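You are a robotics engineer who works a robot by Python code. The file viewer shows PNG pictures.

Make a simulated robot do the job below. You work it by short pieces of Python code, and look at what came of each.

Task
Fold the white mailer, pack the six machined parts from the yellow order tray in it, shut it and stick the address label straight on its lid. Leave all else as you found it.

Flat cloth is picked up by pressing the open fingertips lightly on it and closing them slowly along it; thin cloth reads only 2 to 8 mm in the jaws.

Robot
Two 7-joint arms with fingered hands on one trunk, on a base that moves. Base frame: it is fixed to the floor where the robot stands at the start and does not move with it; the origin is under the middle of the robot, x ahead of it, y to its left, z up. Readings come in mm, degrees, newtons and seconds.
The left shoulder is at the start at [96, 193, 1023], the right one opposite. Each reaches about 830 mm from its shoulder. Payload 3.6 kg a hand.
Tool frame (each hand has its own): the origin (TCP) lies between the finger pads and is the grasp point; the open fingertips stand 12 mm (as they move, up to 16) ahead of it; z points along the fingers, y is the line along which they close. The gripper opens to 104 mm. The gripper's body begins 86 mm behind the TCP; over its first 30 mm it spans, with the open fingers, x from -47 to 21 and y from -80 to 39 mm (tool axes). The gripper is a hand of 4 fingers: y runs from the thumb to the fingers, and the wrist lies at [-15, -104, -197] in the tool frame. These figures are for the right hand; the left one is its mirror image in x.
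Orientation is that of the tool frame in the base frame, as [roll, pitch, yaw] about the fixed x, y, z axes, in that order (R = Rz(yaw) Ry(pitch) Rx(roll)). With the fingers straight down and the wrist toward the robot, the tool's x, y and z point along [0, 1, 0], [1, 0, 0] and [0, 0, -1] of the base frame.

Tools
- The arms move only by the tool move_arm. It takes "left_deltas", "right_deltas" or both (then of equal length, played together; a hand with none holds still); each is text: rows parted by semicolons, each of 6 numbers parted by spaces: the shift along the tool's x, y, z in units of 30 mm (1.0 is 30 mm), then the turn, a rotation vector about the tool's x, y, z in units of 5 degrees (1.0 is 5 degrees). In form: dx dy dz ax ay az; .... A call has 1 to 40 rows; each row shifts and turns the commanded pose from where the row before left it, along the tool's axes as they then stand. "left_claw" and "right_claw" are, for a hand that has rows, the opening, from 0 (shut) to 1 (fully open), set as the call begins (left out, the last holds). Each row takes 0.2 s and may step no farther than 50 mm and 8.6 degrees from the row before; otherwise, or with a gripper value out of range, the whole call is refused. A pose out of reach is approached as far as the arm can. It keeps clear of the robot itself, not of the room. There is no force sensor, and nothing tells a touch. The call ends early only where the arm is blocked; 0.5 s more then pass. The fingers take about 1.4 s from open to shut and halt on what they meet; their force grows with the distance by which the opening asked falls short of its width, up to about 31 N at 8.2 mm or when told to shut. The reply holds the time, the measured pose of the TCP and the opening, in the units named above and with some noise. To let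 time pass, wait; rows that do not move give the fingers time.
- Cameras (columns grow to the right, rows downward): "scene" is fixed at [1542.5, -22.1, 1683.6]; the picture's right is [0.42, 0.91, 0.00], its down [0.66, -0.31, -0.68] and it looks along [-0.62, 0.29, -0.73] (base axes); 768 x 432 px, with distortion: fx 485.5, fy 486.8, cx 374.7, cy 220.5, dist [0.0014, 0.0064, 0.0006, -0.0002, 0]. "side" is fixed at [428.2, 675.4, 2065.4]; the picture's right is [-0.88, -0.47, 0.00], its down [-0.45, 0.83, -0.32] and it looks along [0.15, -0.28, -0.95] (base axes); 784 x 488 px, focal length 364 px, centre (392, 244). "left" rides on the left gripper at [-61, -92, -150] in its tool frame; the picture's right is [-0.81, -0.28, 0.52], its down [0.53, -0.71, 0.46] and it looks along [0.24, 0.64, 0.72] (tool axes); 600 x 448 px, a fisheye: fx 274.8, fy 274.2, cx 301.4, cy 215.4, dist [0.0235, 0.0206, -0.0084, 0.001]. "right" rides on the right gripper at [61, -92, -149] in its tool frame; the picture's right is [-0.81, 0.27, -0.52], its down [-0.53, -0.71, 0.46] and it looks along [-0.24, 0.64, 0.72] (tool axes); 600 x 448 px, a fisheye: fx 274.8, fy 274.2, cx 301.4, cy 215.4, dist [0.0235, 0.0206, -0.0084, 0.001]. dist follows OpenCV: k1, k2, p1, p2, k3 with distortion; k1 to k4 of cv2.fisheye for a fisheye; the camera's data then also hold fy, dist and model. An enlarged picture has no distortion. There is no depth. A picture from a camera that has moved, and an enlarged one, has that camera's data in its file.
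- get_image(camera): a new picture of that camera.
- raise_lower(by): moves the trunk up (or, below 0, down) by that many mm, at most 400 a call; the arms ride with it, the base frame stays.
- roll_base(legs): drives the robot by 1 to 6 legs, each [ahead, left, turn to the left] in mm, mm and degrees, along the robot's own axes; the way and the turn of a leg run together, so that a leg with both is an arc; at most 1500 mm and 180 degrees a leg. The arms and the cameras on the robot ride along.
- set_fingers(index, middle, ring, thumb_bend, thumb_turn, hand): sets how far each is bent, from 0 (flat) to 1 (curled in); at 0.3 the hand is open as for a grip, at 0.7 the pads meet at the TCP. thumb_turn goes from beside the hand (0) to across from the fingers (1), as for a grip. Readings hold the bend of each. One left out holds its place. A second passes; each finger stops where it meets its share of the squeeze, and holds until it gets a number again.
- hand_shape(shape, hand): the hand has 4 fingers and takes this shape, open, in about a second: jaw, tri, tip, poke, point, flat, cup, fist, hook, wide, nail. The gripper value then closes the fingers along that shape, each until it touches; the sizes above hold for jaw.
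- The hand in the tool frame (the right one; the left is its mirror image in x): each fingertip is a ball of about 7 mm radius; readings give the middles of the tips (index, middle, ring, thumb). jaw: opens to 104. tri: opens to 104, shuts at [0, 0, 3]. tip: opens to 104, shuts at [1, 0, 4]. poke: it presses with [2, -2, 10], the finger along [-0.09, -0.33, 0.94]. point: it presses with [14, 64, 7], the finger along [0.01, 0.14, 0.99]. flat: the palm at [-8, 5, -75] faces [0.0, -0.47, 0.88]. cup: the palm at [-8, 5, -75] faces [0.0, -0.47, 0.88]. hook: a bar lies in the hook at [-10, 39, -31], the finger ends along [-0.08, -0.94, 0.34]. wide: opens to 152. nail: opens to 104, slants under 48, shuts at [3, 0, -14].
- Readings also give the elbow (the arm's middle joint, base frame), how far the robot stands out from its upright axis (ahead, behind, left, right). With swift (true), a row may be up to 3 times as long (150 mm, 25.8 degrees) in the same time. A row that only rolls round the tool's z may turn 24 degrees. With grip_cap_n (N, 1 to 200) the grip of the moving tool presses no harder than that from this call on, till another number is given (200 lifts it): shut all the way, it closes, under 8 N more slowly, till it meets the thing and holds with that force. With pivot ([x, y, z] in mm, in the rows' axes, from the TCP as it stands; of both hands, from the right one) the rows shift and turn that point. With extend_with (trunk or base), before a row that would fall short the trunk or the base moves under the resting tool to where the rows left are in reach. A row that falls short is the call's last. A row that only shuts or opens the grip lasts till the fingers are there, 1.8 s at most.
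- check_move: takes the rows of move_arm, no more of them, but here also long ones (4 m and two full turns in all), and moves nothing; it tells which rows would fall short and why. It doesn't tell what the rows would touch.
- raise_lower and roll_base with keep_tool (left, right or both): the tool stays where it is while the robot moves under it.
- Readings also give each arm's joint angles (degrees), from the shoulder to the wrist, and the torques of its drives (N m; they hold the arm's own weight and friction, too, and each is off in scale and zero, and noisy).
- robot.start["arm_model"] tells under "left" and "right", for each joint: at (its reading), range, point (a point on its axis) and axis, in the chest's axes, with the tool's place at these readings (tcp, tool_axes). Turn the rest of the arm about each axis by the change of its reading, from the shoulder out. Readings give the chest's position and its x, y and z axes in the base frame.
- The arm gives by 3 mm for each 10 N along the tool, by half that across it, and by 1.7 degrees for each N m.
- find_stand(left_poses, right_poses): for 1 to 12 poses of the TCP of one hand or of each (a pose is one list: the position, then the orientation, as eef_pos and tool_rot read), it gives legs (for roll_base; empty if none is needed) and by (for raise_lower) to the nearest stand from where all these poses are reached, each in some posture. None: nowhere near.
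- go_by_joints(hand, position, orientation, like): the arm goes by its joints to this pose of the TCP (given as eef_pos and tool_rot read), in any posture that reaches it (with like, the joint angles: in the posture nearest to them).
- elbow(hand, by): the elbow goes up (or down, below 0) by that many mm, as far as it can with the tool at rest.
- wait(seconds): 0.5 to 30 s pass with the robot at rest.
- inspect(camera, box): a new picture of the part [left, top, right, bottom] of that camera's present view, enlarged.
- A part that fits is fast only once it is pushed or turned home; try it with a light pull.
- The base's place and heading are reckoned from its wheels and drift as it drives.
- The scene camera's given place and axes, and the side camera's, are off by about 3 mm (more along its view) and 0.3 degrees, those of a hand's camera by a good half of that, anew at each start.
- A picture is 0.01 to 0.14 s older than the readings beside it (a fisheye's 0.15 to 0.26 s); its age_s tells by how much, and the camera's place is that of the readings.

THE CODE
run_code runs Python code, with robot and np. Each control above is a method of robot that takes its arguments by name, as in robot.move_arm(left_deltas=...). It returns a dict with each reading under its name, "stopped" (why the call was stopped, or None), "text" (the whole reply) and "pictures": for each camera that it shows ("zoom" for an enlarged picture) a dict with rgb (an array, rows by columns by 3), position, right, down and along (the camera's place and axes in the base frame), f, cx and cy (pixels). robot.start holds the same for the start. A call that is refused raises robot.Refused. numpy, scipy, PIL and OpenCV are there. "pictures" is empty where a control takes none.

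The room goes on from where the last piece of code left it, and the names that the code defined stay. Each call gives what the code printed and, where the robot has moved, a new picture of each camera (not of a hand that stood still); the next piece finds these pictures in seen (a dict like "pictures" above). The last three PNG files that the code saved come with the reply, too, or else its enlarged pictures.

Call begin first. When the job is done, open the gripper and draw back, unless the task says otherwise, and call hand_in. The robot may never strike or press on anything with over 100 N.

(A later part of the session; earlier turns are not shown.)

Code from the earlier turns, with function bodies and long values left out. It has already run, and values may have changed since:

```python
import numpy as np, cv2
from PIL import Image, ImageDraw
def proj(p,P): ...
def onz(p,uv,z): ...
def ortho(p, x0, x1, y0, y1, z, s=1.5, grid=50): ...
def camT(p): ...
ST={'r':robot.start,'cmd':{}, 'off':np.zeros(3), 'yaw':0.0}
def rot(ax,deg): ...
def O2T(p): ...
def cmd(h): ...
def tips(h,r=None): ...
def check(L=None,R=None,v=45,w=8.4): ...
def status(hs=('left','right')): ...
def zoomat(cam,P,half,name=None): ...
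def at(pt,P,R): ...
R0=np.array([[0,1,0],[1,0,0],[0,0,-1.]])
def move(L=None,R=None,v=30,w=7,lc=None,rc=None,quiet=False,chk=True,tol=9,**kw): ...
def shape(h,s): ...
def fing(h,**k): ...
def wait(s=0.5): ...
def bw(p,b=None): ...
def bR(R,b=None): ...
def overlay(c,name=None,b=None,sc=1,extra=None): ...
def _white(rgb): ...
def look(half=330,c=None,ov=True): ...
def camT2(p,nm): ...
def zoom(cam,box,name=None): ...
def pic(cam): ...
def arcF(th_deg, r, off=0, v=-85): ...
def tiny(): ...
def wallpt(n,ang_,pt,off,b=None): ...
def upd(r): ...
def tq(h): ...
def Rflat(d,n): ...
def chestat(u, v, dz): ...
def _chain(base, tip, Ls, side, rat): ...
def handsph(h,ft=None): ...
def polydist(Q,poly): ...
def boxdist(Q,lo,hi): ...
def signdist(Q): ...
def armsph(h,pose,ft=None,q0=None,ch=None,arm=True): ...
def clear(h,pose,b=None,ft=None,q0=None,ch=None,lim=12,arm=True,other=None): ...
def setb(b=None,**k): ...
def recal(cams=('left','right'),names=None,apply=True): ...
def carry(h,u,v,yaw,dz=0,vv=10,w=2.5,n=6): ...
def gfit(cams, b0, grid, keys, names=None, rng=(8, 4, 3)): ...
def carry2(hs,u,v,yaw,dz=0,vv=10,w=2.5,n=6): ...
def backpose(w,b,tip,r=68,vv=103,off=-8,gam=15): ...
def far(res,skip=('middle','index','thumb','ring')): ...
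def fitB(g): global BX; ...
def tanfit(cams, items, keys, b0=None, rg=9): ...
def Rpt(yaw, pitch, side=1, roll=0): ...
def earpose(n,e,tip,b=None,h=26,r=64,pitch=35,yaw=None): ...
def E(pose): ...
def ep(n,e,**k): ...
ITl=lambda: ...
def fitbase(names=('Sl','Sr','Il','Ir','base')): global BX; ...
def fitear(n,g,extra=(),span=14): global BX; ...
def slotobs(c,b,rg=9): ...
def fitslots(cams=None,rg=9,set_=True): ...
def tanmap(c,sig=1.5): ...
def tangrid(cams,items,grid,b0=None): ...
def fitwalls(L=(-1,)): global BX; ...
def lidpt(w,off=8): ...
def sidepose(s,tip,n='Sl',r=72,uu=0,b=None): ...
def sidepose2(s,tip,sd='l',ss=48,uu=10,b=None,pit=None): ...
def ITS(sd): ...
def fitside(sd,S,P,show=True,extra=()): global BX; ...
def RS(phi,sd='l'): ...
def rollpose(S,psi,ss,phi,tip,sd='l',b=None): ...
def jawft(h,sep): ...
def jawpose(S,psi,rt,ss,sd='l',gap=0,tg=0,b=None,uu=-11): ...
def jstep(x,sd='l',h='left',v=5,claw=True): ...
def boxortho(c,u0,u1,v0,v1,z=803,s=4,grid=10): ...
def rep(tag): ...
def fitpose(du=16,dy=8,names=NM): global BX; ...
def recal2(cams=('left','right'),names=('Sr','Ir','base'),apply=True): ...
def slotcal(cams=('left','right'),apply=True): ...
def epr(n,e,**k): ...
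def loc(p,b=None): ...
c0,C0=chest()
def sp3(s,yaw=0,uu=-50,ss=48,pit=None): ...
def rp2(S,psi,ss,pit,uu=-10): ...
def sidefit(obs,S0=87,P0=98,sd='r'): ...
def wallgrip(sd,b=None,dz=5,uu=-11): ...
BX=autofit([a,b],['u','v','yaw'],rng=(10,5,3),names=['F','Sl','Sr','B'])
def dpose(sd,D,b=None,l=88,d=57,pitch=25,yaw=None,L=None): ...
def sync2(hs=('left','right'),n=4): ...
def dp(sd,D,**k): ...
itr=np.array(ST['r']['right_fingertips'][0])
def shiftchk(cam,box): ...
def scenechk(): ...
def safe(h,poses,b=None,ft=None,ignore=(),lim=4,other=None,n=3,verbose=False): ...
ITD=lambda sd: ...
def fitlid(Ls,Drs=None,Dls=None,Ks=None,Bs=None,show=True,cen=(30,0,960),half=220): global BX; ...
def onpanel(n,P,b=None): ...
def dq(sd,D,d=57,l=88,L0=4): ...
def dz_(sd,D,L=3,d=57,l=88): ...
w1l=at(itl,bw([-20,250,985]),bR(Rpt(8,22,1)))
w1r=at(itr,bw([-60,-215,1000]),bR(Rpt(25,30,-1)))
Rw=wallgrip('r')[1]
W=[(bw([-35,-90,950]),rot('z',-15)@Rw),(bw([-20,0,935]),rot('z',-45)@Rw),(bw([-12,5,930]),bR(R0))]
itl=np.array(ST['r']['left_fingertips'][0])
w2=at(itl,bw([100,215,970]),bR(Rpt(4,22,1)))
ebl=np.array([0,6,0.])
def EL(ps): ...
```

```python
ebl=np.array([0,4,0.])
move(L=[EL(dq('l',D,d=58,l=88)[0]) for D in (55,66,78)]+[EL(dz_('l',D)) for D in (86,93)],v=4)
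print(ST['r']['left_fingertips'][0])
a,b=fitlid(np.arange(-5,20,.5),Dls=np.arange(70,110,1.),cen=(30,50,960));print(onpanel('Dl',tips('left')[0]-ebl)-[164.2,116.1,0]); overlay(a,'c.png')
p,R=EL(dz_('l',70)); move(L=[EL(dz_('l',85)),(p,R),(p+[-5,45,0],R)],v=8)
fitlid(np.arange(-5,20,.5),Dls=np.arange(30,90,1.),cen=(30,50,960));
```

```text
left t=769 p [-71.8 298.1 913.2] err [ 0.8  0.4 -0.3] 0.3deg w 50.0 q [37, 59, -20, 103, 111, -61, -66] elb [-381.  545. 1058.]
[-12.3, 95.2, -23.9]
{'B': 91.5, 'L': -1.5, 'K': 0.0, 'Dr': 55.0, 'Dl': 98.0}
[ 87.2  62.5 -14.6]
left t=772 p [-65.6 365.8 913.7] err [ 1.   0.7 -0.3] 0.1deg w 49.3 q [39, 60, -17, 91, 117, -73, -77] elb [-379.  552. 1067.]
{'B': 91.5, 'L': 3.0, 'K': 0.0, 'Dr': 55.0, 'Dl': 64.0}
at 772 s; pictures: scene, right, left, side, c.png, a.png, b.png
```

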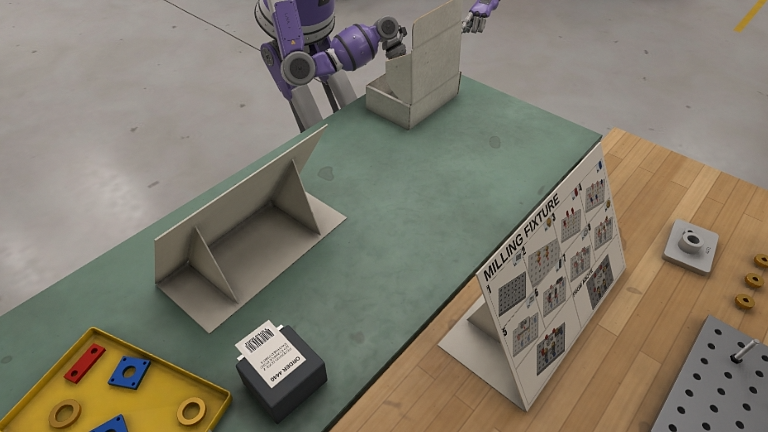

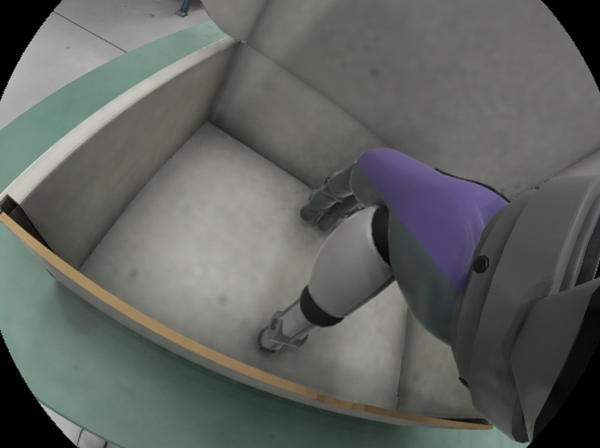

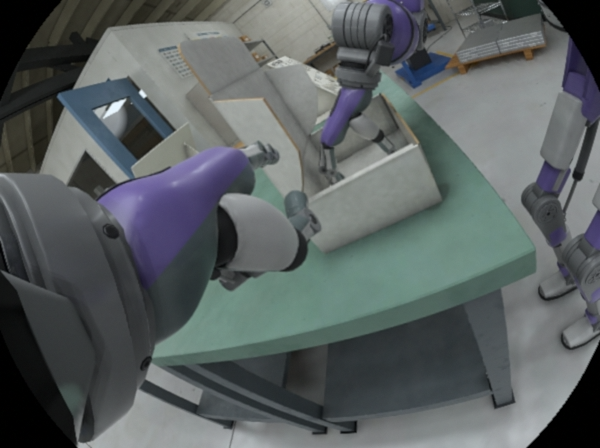

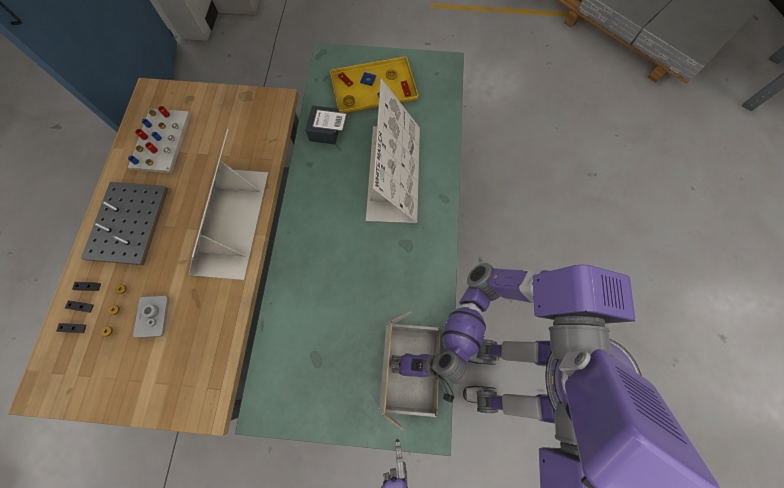

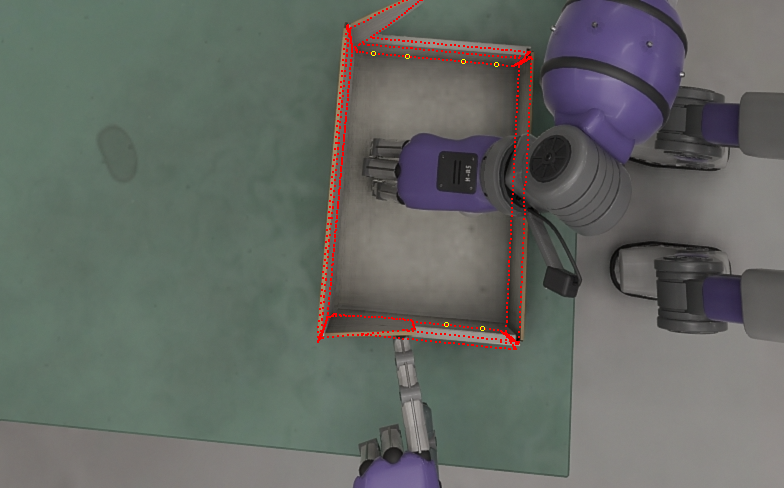

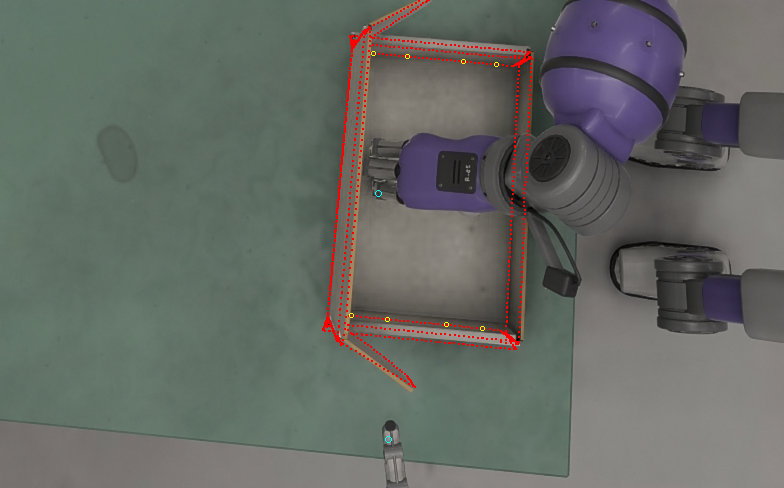

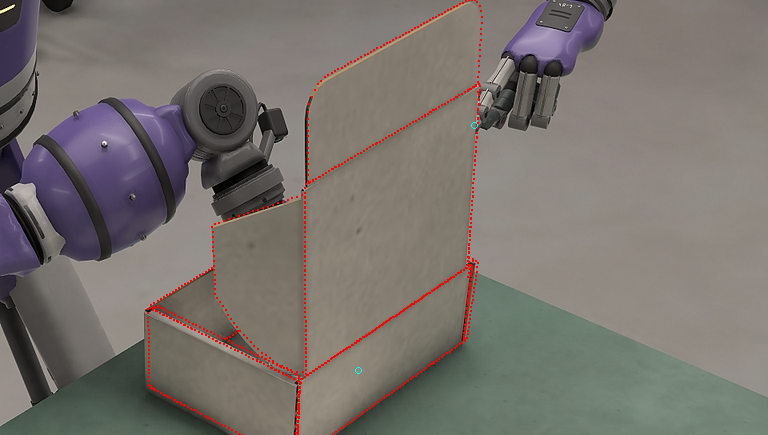

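```python
BX.update(Dl=62.)
move(R=[(bw([-6,5,830]),bR(R0))],v=6,quiet=True)
move(R=[(bw([-12,0,932]),bR(R0))],L=[(cmd('left')[0]+[-30,20,40],None)],v=20,quiet=True)
def basepos(): 
    x,y,h=ST['r']['robot x, y, heading']; return O2T([x,y,0])[:2],h-23.2+ST['yaw']
def drive(u,v,hd=0,**kw):
    p,h=basepos(); d=rot('z',-h)[:2,:2]@(np.array([u,v])-p)
    r=upd(robot.roll_base(legs=[[float(d[0]),float(d[1]),float(hd-h)]],**kw))
    ex=[l for l in r['text'].split('\n') if not l.startswith(('time','left_','right_','left joints allow','right joints allow','trunk travel','robot x','stands out','chest '))]
    if ex: print('NOTE',ex)
    sync2(n=2); print('base',basepos())
drive(-625,90)
shape('left','jaw')
def travel(h):
    p,hd=basepos(); return (np.r_[p,0]+rot('z',hd)@[460,170 if h=='left' else -170,935],rot('z',hd)@R0)
print(check(L=[travel('left')],R=[travel('right')])[:200])
move(L=safe('left',[travel('left')],lim=8),R=safe('right',[travel('right')],lim=8),v=25)
```

```text
base (array([-624.9,   92.4]), -0.30417084622680457)
every row is in reach
left fingertips at the last pose, as now bent (base frame): [[302.0, 793.0, 933.0], [294.0, 807.0, 931.0], [282.0, 820.0, 933.0], [192.0, 752.0, 933.0]]
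right fingertips at the l
left t=782 p [-162.8  261.   933.1] err [ 1.2  1.  -1.9] 0.1deg w 100.8 q [52, 44, -35, 130, 29, -93, 50] elb [-431.  493. 1022.]
right t=782 p [-165.6  -80.   934.4] err [ 0.2  0.1 -0.6] 0.2deg w 87.6 q [50, 42, -33, 130, 27, -94, 48] elb [-436. -300. 1009.]
at 782 s; pictures: scene, right, left, side
```

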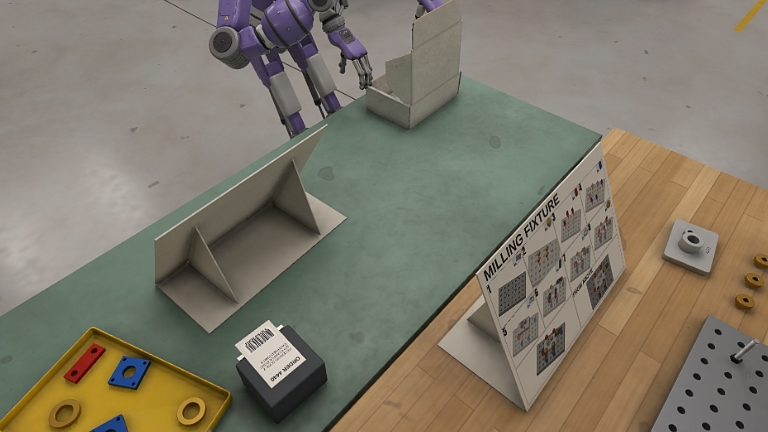

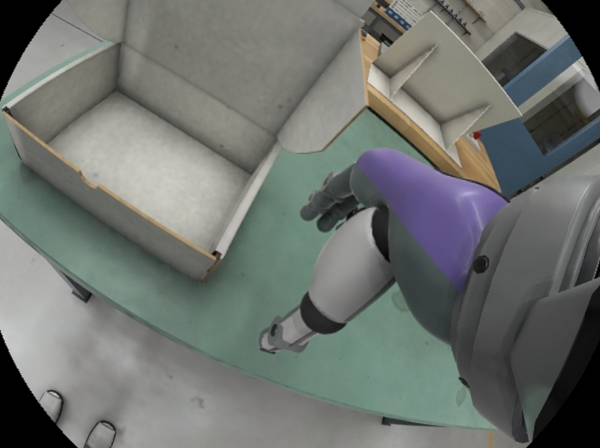

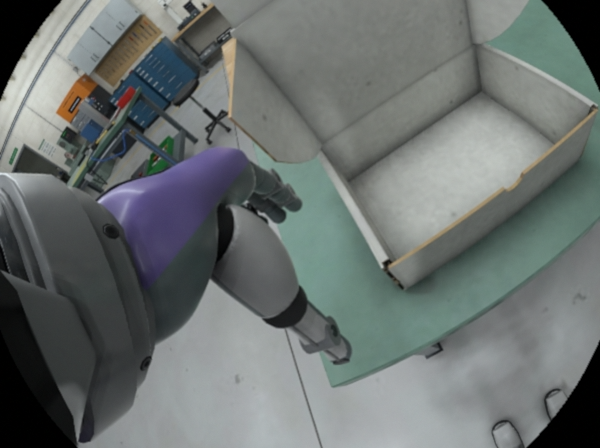

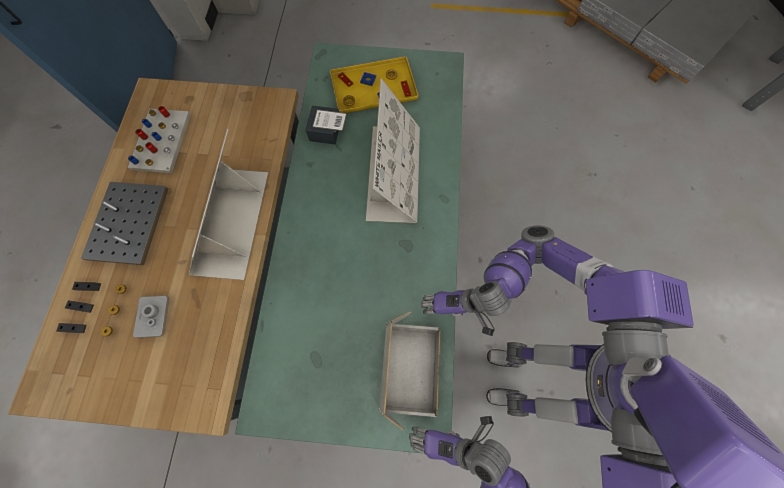

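```python
drive(-660,92)
drive(-660,-640)
zl=zoomat('left',[10,-630,935],250,'a.png'); zr=zoomat('right',[10,-630,935],250,'b.png')
```

```text
base (array([-659.4,   89.9]), 0.3958291537731947)
base (array([-659.3, -662.7]), 0.6958291537731954)
at 792 s; pictures: scene, right, left, side, a.png, b.png
```

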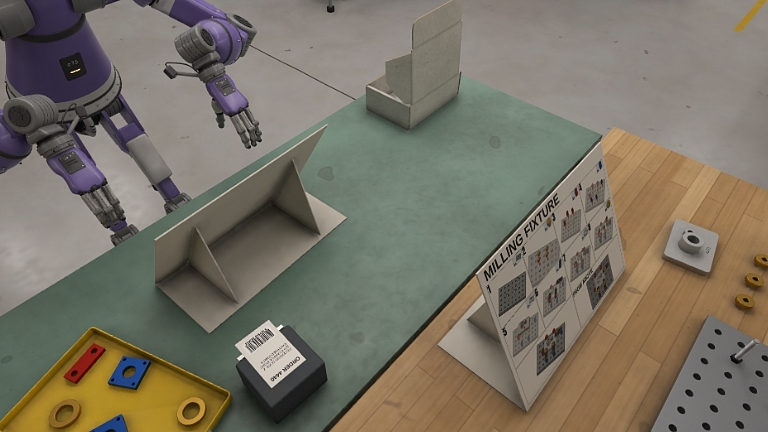

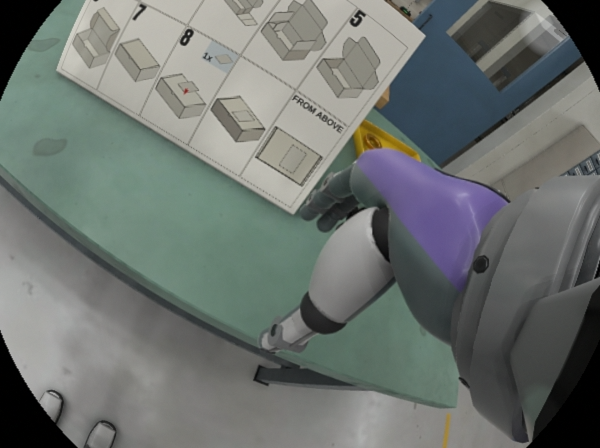

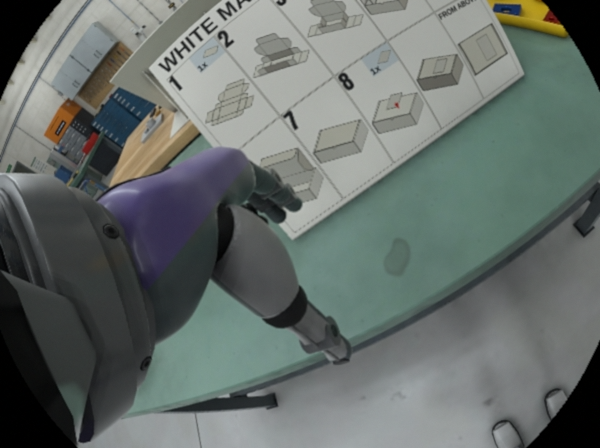

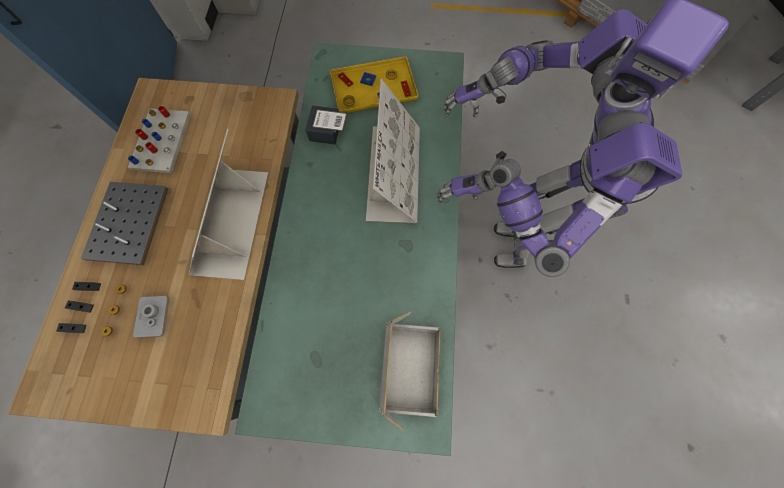

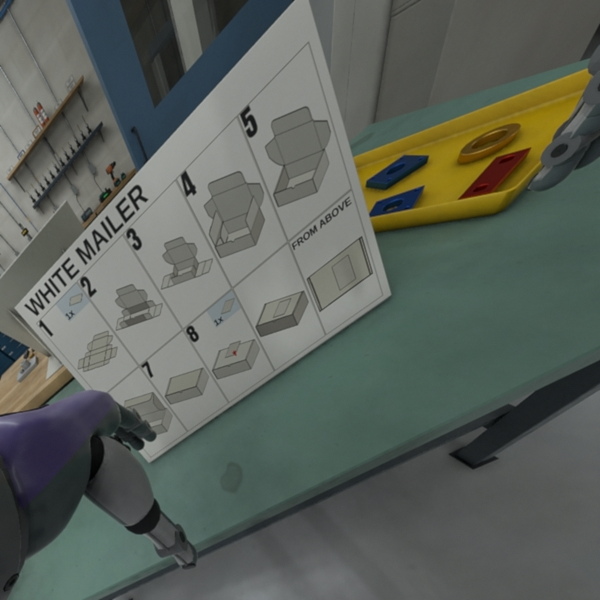

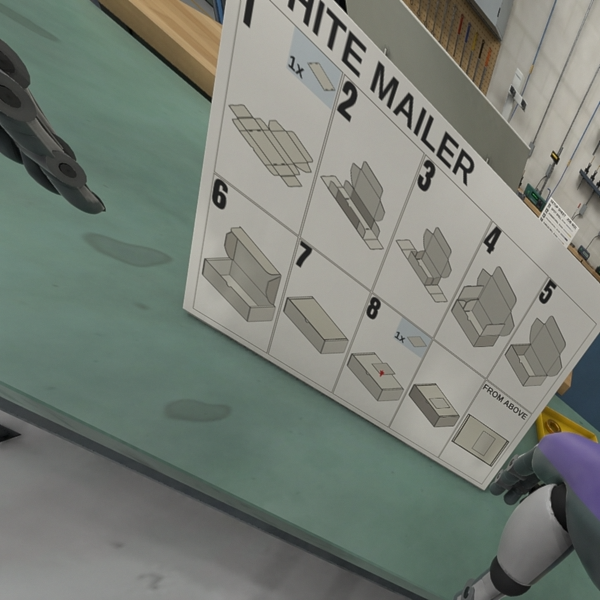

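```python
c0_=camT(robot.start['pictures']['side'])
for uv in ((565,12),(575,22),(655,78),(745,105)): print(uv,onz(c0_,uv,0),onz(c0_,uv,130))
A_=np.array([-73.6,-425,803.]); ex_=np.array([0.034,-1,0]); ey_=np.array([0.5,0.017,0.866])
def signview(c,x0,x1,y0,y1,s=4):
    H=int((y1-y0)*s); W=int((x1-x0)*s); rr,cc=np.mgrid[0:H,0:W]
    P=A_+np.outer(x0+cc.ravel()/s,ex_)+np.outer(y1-rr.ravel()/s,ey_); uv=proj(c,P).astype(np.float32)
    return cv2.remap(c['rgb'],uv[:,0].reshape(H,W),uv[:,1].reshape(H,W),cv2.INTER_CUBIC)
z1=zoomat('right',A_+ex_*330+ey_*70,110); z2=zoomat('right',A_+ex_*90+ey_*70,110)
Image.fromarray(signview(z1,220,440,-10,150)).save('a.png'); Image.fromarray(signview(z2,-20,200,-10,150)).save('b.png')
```

```text
(565, 12) [-1116.3 -2591.2     0. ] [-1047.7 -2422.4   130. ]
(575, 22) [-1185.1 -2495.      0. ] [-1112.1 -2332.2   130. ]
(655, 78) [-1711.8 -2010.6     0. ] [-1605.7 -1878.3   130. ]
(745, 105) [-2295.9 -1829.2     0. ] [-2153.1 -1708.2   130. ]
at 792 s; pictures: a.png, b.png
```

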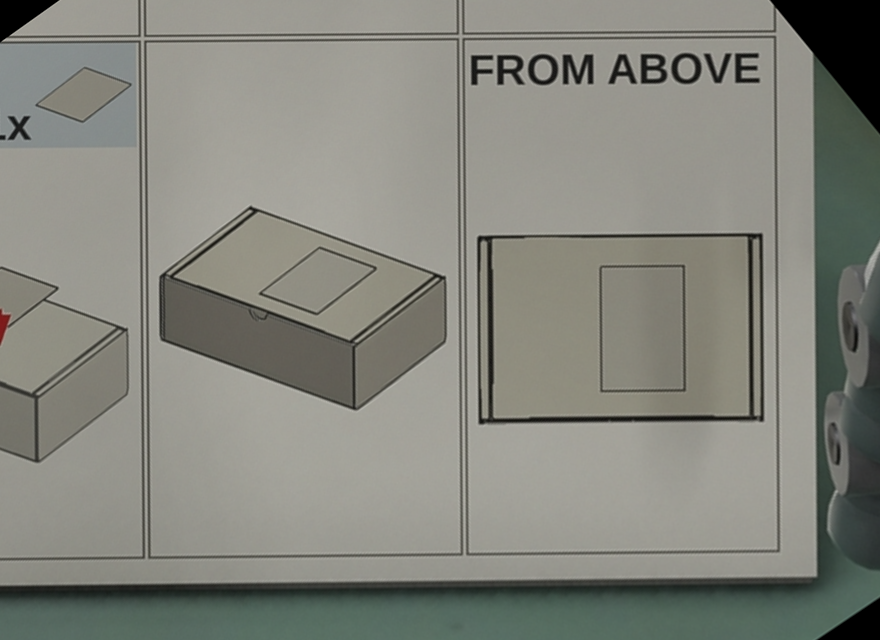

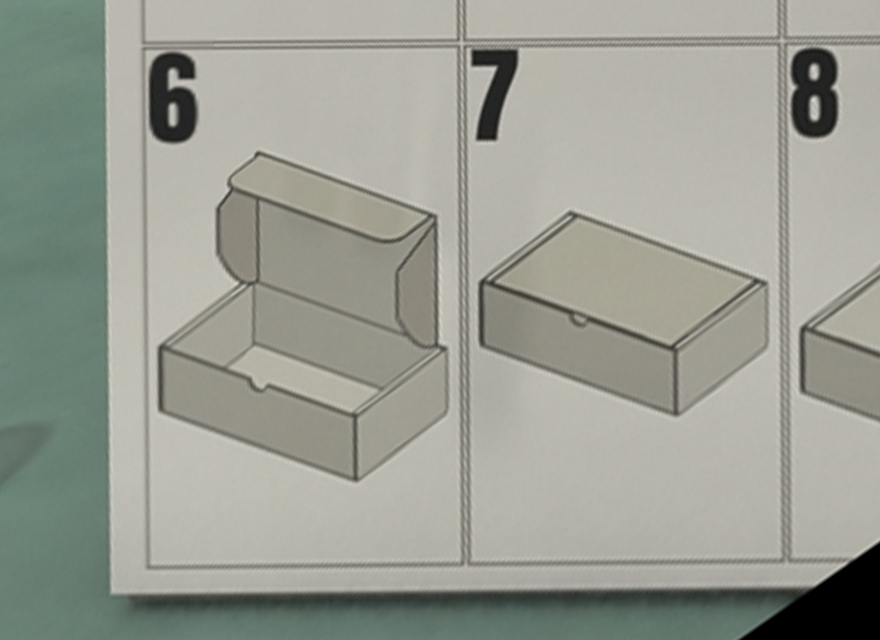

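```python
drive(-660,-1070)
drive(-560,-1075)
zs=zoomat('side',[130,-1020,810],190,'a.png'); zc=zoom('scene',[0,290,260,432],'b.png')
status()
```

```text
base (array([ -659.9, -1071.1]), 0.595829153773194)
base (array([ -558.9, -1077.2]), -0.10417084622680528)
left t=800 p [-100.4 -905.8  935.7] err [0. 0. 0.] 0.1deg w 100.8 q [52, 44, -35, 130, 29, -93, 50] elb [-370. -680. 1024.]
right t=800 p [ -104.  -1248.1   932.3] err [0. 0. 0.] 0.0deg w 87.6 q [50, 42, -33, 130, 27, -94, 48] elb [ -373. -1466.  1010.]
at 800 s; pictures: scene, right, left, side, a.png, b.png
```

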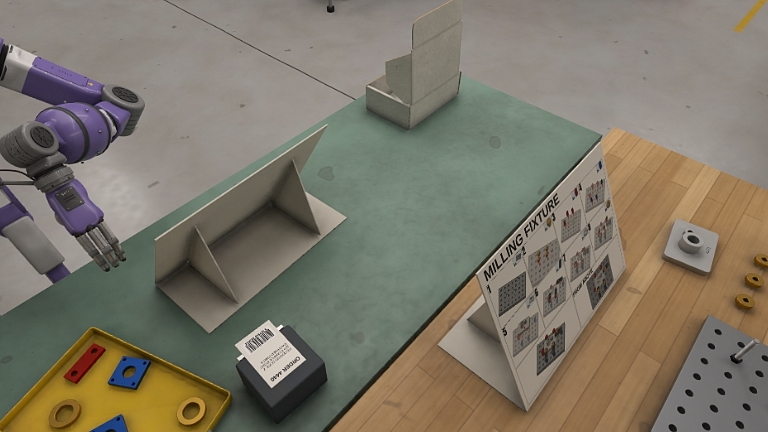

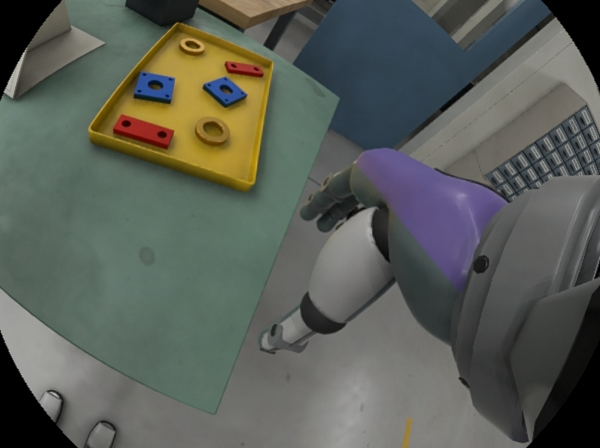

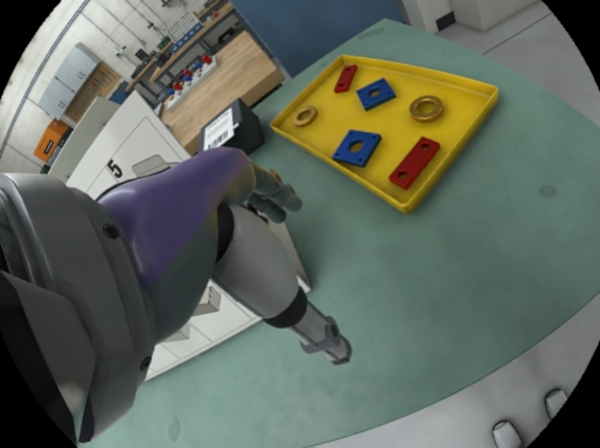

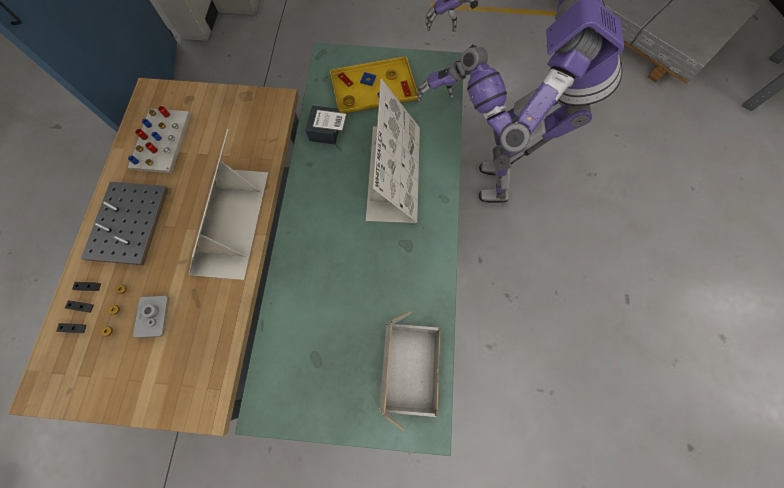

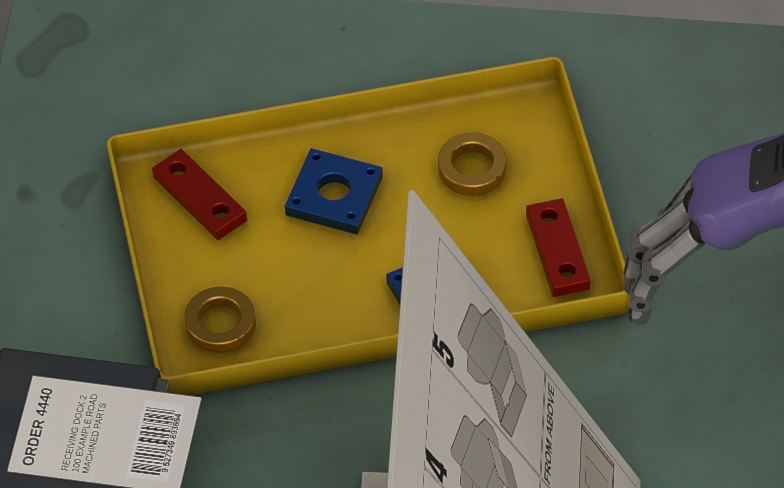

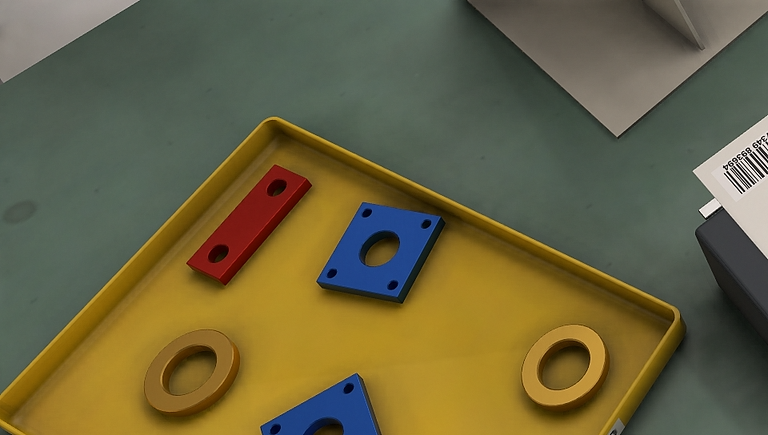

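```python
zl=zoomat('left',[110,-1030,810],190); zr=zoomat('right',[110,-1030,810],190)
def o4(c,z=814): return ortho(c,-70,350,-1210,-870,z,1.8,50)
I=Image.new('RGB',(612*2,756)); I.paste(o4(zs),(0,0)); I.paste(o4(zc),(612,0)); I.save('a.png')
I=Image.new('RGB',(612*2,756)); I.paste(o4(zl),(0,0)); I.paste(o4(zr),(612,0)); I.save('b.png')
Image.fromarray(zr['rgb']).save('c.png')
```

```text
at 800 s; pictures: a.png, b.png, c.png
```

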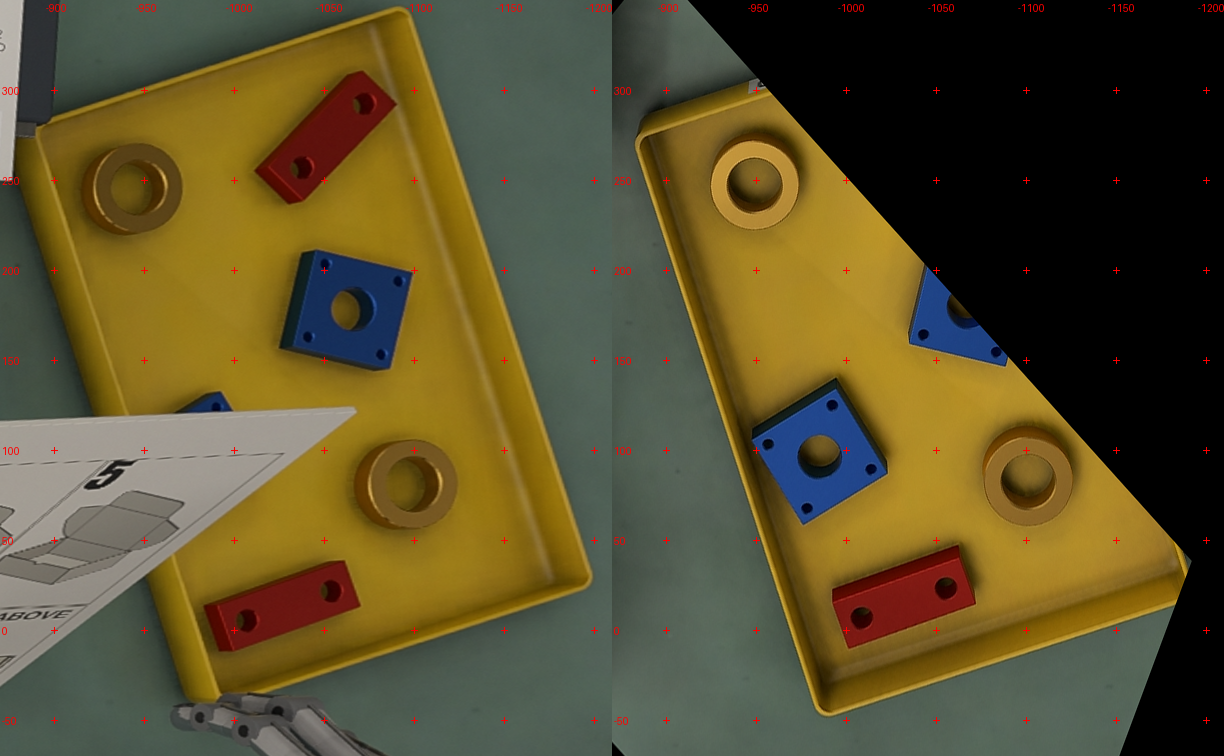

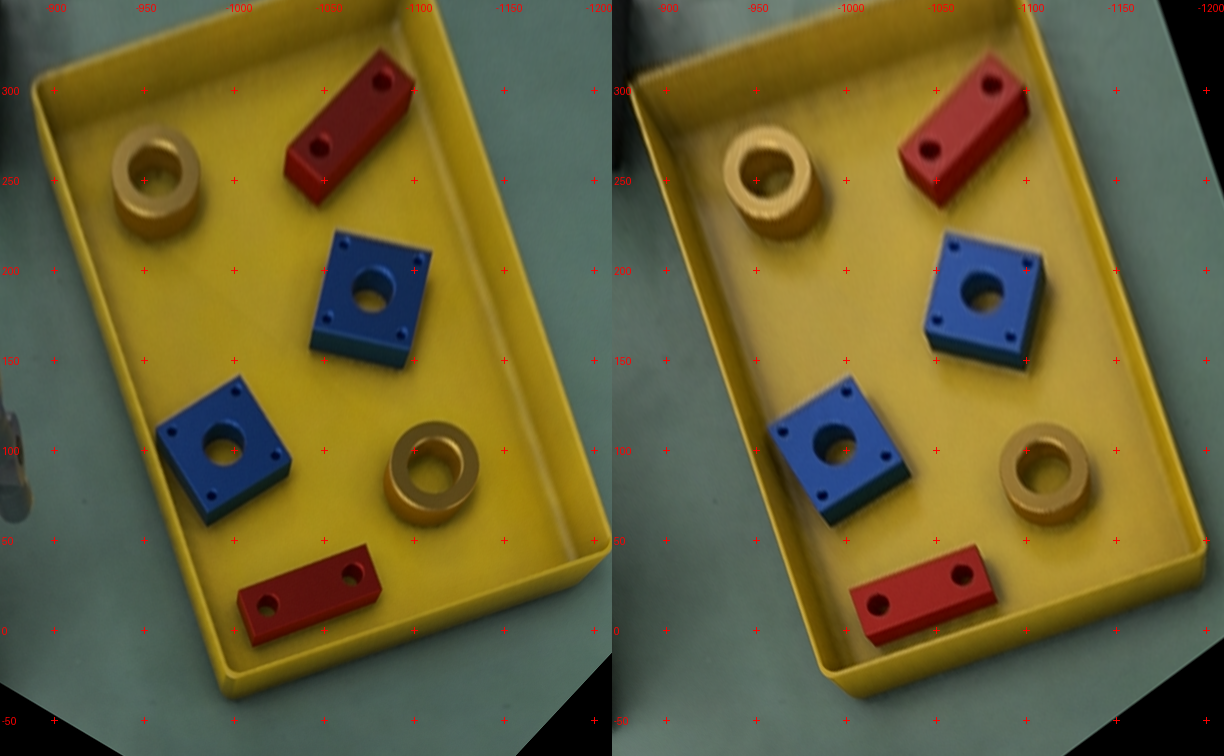

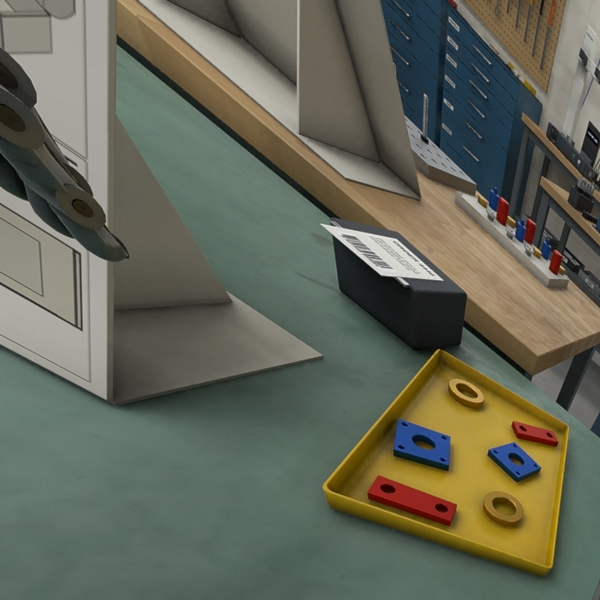

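```python
def _circ(cx,cy,r,n): a=np.linspace(0,2*np.pi,n,endpoint=False); N=np.c_[np.cos(a),np.sin(a)]; return N*r+[cx,cy],N
def _rect(a,b,step=3):
    P=[];N=[]
    for s in (1,-1):
        for t in np.arange(-b+2,b-1,step): P.append((s*a,t));N.append((1,0))
        for t in np.arange(-a+2,a-1,step): P.append((t,s*b));N.append((0,1))
    return np.array(P,float),np.array(N,float)
def _cat(*L): return np.vstack([l[0] for l in L]),np.vstack([l[1] for l in L])
PM={'bar':_cat(_rect(12.4,37.2),_circ(0,24.7,6,16),_circ(0,-24.7,6,16)),
    'plate':_cat(_rect(27.4,27.4),_circ(0,0,12,26),*[_circ(a*20.8,b*20.8,3.2,8) for a in(1,-1) for b in (1,-1)]),
    'ring':_cat(_circ(0,0,24.5,50),_circ(0,0,15.2,34))}
PARTS={'barA':['bar',14.6,-1031.1,19.3],'barB':['bar',275,-1055.5,45.5],'plateA':['plate',96,-984.6,31.4],'plateB':['plate',179,-1067,-13.8],'ringA':['ring',82.2,-1100.3,0],'ringB':['ring',246.6,-948,0]}
def partfit(c,kind,u,v,th,z=814,rg=14,ths=(0,)):
    s=2.; W=rg+48; im=np.array(ortho(c,u-W,u+W,v-W,v+W,z,s,0)).astype(np.float32); im=cv2.GaussianBlur(np.sqrt(im),(0,0),1.2)
    gu=-cv2.Sobel(im,cv2.CV_32F,0,1); gv=-cv2.Sobel(im,cv2.CV_32F,1,0); best=None
    d=np.arange(-rg,rg+.1,.5); DU,DV=np.meshgrid(d,d,indexing='ij')
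    for dt in ths:
        Rz=rot('z',th+dt)[:2,:2]; P=PM[kind][0]@Rz.T; N=PM[kind][1]@Rz.T
        rr=np.round((W-(P[:,0][:,None]+DU.ravel()[None]))*s).astype(int); cc=np.round((W-(P[:,1][:,None]+DV.ravel()[None]))*s).astype(int)
        g=gu[rr,cc]*N[:,0,None,None]+gv[rr,cc]*N[:,1,None,None]; sc=np.sqrt(np.linalg.norm(g,axis=2)).mean(0); j=sc.argmax()
        if best is None or sc[j]>best[0]: best=(sc[j],u+DU.ravel()[j],v+DV.ravel()[j],th+dt)
    return np.array(best[1:]),best[0]
def traycal(names,cams=('left','right'),rg=16,apply=True):
    D=[]
    for cn in cams:
        c=zoomat(cn,[120,-1030,810],200)
        for n in names:
            k,u,v,th=PARTS[n]; x,sc=partfit(c,k,u,v,th,rg=rg); D.append(np.array([u,v])-x[:2]); print(cn,n,D[-1],round(sc,1),end='; ')
    d=np.median(D,0); print('\nmedian',d)
    if apply: ST['off']=ST['off']+[d[0],d[1],0]
traycal(list(PARTS))
ftt=lambda h,sep: np.vstack([jawft(h,sep)[:2],[[-25*(1 if h=='right' else -1),-10,-63]],jawft(h,sep)[3:]])
GR={'barA':('left',19.3,25),'ringA':('right',20,49),'plateA':('left',31.4,55),'barB':('right',45.5,25),'plateB':('left',-13.8,55),'ringB':('right',63,49)}
for lab,ch in (('z1225',(np.array([-461,-1120,1225.]),C0)),('z1136',(np.array([-439,-1120,1136.]),C0))):
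    for n,(h,ps_,w) in GR.items():
        pose=(np.array([PARTS[n][1],PARTS[n][2],818]),rot('z',ps_)@R0)
        r,q,e=clear(h,pose,ft=ftt(h,w+28),q0=[60,30,-40,90,30,-70,20],ch=ch,lim=60); print(lab,n,h,{k:x for k,x in r.items() if 'SIGN' in k},q.round(),round(e,1))
tiny()
```

```text
left barA [-9. 11.] 2.4; left barB [-11.    8.5] 2.1; left plateA [-7.   9.5] 2.8; left plateB [-9.   9.5] 2.6; left ringA [-8.5 10.5] 2.6; left ringB [-8.  8.] 2.2; right barA [-7. 10.] 2.8; right barB [-9.  8.] 2.4; right plateA [-7.5  9. ] 3.0; right plateB [-8.5  8.5] 2.8; right ringA [-8.  9.] 2.5; right ringB [-8.  8.] 2.9; 
median [-8.2  9. ]
z1225 barA left {} [ 48.  16. -42. 101.  -4. -90.  59.] 0.0
z1225 ringA right {} [ 63.  10. -48.  78.  19. -66.  27.] 0.0
z1225 plateA left {} [ 60.  13. -40.  80.  -2. -86.  65.] 0.0
z1225 barB right {} [ 89. -11. -36.  11.  50. -31. -38.] 80.4
z1225 plateB left {} [ 76.   5. -44.  48.  27. -53.  16.] 0.0
z1225 ringB right {} [ 89. -18. -49.  11.  66. -31. -50.] 101.1
z1136 barA left {} [  54.   17.  -41.  115.    1. -107.   57.] 0.0
z1136 ringA right {} [ 67.  12. -47.  94.  22. -82.  30.] 0.0
z1136 plateA left {} [  63.   15.  -38.   95.    2. -102.   61.] 0.0
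z1136 barB right {} [ 97. -11. -41.  11.  56. -43. -34.] 45.3
z1136 plateB left {} [ 76.  11. -43.  70.  28. -71.  21.] 0.0
z1136 ringB right {} [ 96. -19. -38.  11.  56. -43. -46.] 66.8
at 800 s; pictures: t.png
```

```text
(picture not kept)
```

```python
GR={'barB':('left',45.5,25),'ringA':('right',40,49),'ringB':('left',18,49),'plateA':('right',31.4,55),'plateB':('left',-13.8,55),'barA':('right',19.3,25)}
TRIP=[((-470,-1280),('barB','ringA')),((-480,-1190),('ringB','plateA')),((-520,-1190),('plateB','barA'))]
for (bu,bv),ns in TRIP:
    ch=(np.array([bu+61,bv,1136.]),C0)
    for n in ns:
        h,ps_,w=GR[n]
        for z in (818,900):
            pose=(np.array([PARTS[n][1],PARTS[n][2],z]),rot('z',ps_)@R0)
            r,q,e=clear(h,pose,ft=ftt(h,w+28),q0=[60,30,-40,90,30,-70,20],ch=ch,lim=60); print(n,h,z,{k:x for k,x in r.items() if 'SIGN' in k},q.round(),round(e,1))
cr=pic('right'); cl=pic('left')
# table leg foot seen earlier from the right hand camera
print('done'); tiny()
```

```text
barB left 818 {} [ 92.   6. -44.  29.  10. -72.  64.] 0.0
barB left 900 {} [ 96.   9. -42.  39.  11. -84.  61.] 0.0
ringA right 818 {} [ 73.  -6. -54.  76.  25. -74.  19.] 0.0
ringA right 900 {} [ 81.  -7. -52.  80.  30. -84.  21.] 0.0
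ringB left 818 {'fore-SIGN': 34} [ 80.  20. -37.  56.  20. -70.  36.] 0.0
ringB left 900 {'fore-SIGN': 40} [ 87.  21. -36.  61.  23. -80.  34.] 0.0
plateA right 818 {} [ 76. -14. -54.  63.  19. -72.  27.] 0.0
plateA right 900 {} [ 84. -14. -51.  68.  24. -82.  27.] 0.0
plateB left 818 {} [ 77.  17. -39.  65.  34. -67.  13.] 0.0
plateB left 900 {} [ 84.  18. -38.  70.  37. -78.  14.] 0.0
barA right 818 {} [ 69.  -6. -56.  85.  11. -86.  42.] 0.0
barA right 900 {} [ 77.  -8. -52.  88.  16. -96.  41.] 0.0
done
at 800 s; pictures: t.png
```

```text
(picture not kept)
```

```python
drive(-560,-1290)
move(L=(cmd('left')[0]+[30,0,-35],None),R=(cmd('right')[0]+[30,0,-35],None),v=15,quiet=True)
upd(robot.raise_lower(by=-100,keep_tool='both')); sync2(n=2); status()
shape('left','tri'); shape('right','tri'); wait(0.6); print(ST['r']['left_fingertips'],ST['r']['right_fingertips'])
z=zoom('side',[400,60,600,230],'a.png')
```

```text
base (array([ -565., -1288.]), 0.3958291537731947)
left t=808 p [  -71.9 -1115.6   899.3] err [ 0.  0. -0.] 0.0deg w 100.8 q [70, 41, -30, 130, 36, -104, 47] elb [-313. -901.  938.]
right t=808 p [  -73.2 -1455.8   899. ] err [-0. -0. -0.] 0.0deg w 87.6 q [68, 38, -28, 130, 34, -106, 46] elb [ -311. -1664.   925.]
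[[-8.0, 57.7, 4.3], [8.8, 58.9, 3.3], [24.9, -7.3, -55.1], [0.4, -60.1, 2.6]] [[9.0, 58.5, 3.2], [-9.0, 59.2, 4.4], [-24.8, -6.5, -54.6], [0.5, -59.4, 2.1]]
at 811 s; pictures: scene, right, left, side, a.png
```

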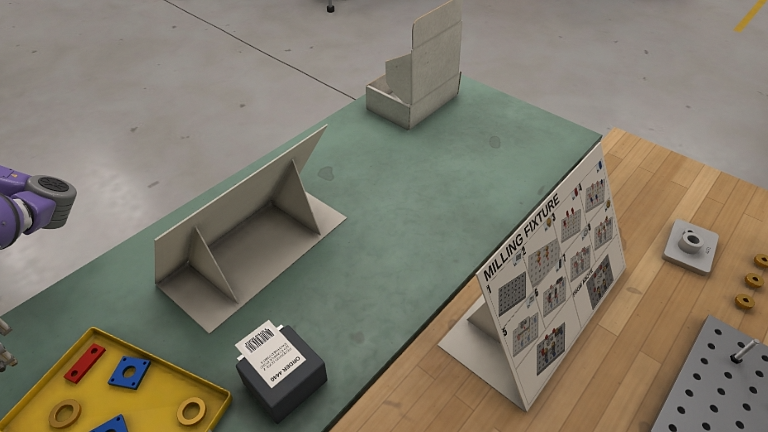

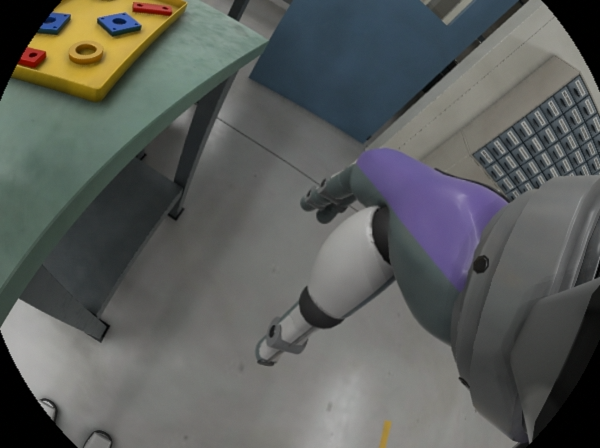

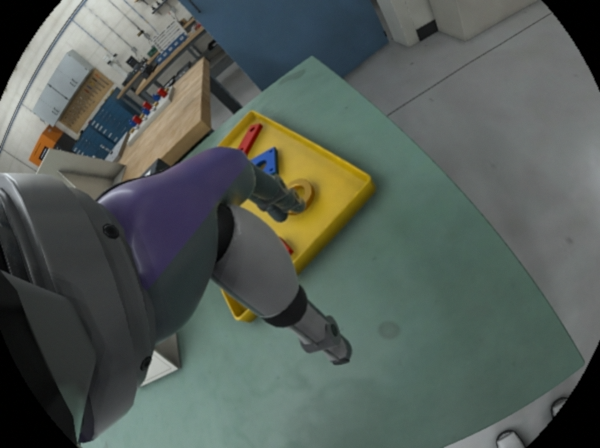

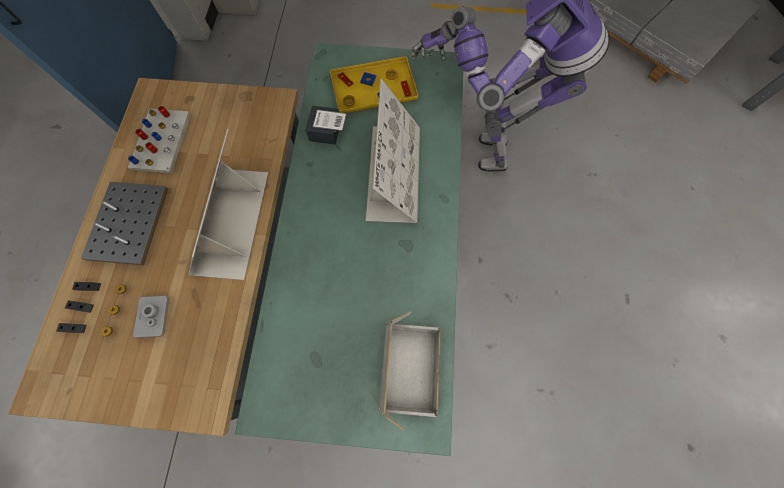

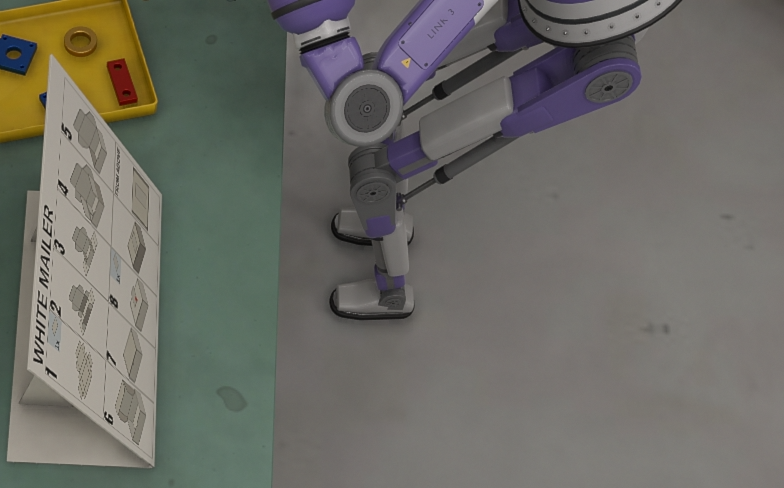

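```python
drive(-455,-1285)
def Rg(ps_): return rot('z',ps_)@R0
def locate(h,n,rg=10,name='a.png'):
    k,u,v,th=PARTS[n]; c=zoomat(h,[u,v,814],75)
    x,sc=partfit(c,k,u,v,th,rg=rg,ths=(0,) if k=='ring' else np.arange(-3,3.1,1)); print(n,'seen at',x,'d',x[:2]-[u,v],'score %.1f'%sc)
    I=Image.fromarray(c['rgb']); D=ImageDraw.Draw(I); P=PM[k][0]@rot('z',x[2])[:2,:2].T+x[:2]
    for a_,b_ in proj(c,np.c_[P,np.full(len(P),814)]): D.ellipse([a_-1,b_-1,a_+1,b_+1],fill=(0,255,255))
    if name: I.save(name)
    return x
def hover(n,z=868,back=0):
    h,ps_,w=GR[n]; k,u,v,th=PARTS[n]; R=Rg(ps_)
    move(**{h[0].upper():safe(h,[(np.array([u,v,900.])-R[:,1]*back,R),(np.array([u,v,z])-R[:,1]*back,R)],lim=10),h[0]+'c':(w+16)/104},v=22)
hover('barB'); xB=locate('left','barB'); print(ST['r']['left_fingertips'])
```

```text
STOPPED: stopped in leg 1: the robot was blocked; the commanded pose is now the measured one
NOTE ['stopped in leg 1: the robot was blocked; the commanded pose is now the measured one']
base (array([ -464.8, -1281.7]), -0.10417084622680528)
left t=818 p [  276.2 -1056.    868.4] err [ 1.2 -0.5  0.4] 0.4deg w 39.9 q [100, 11, -38, 44, 8, -85, 60] elb [  -86. -1052.  1022.]
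barB seen at [  278.5 -1053.5    45.5] d [3.5 2. ] score 2.2
[[-9.1, 26.9, 4.0], [9.5, 26.4, 3.8], [25.4, -7.5, -55.3], [0.3, -28.2, 3.1]]
at 818 s; pictures: scene, right, left, side, a.png
```

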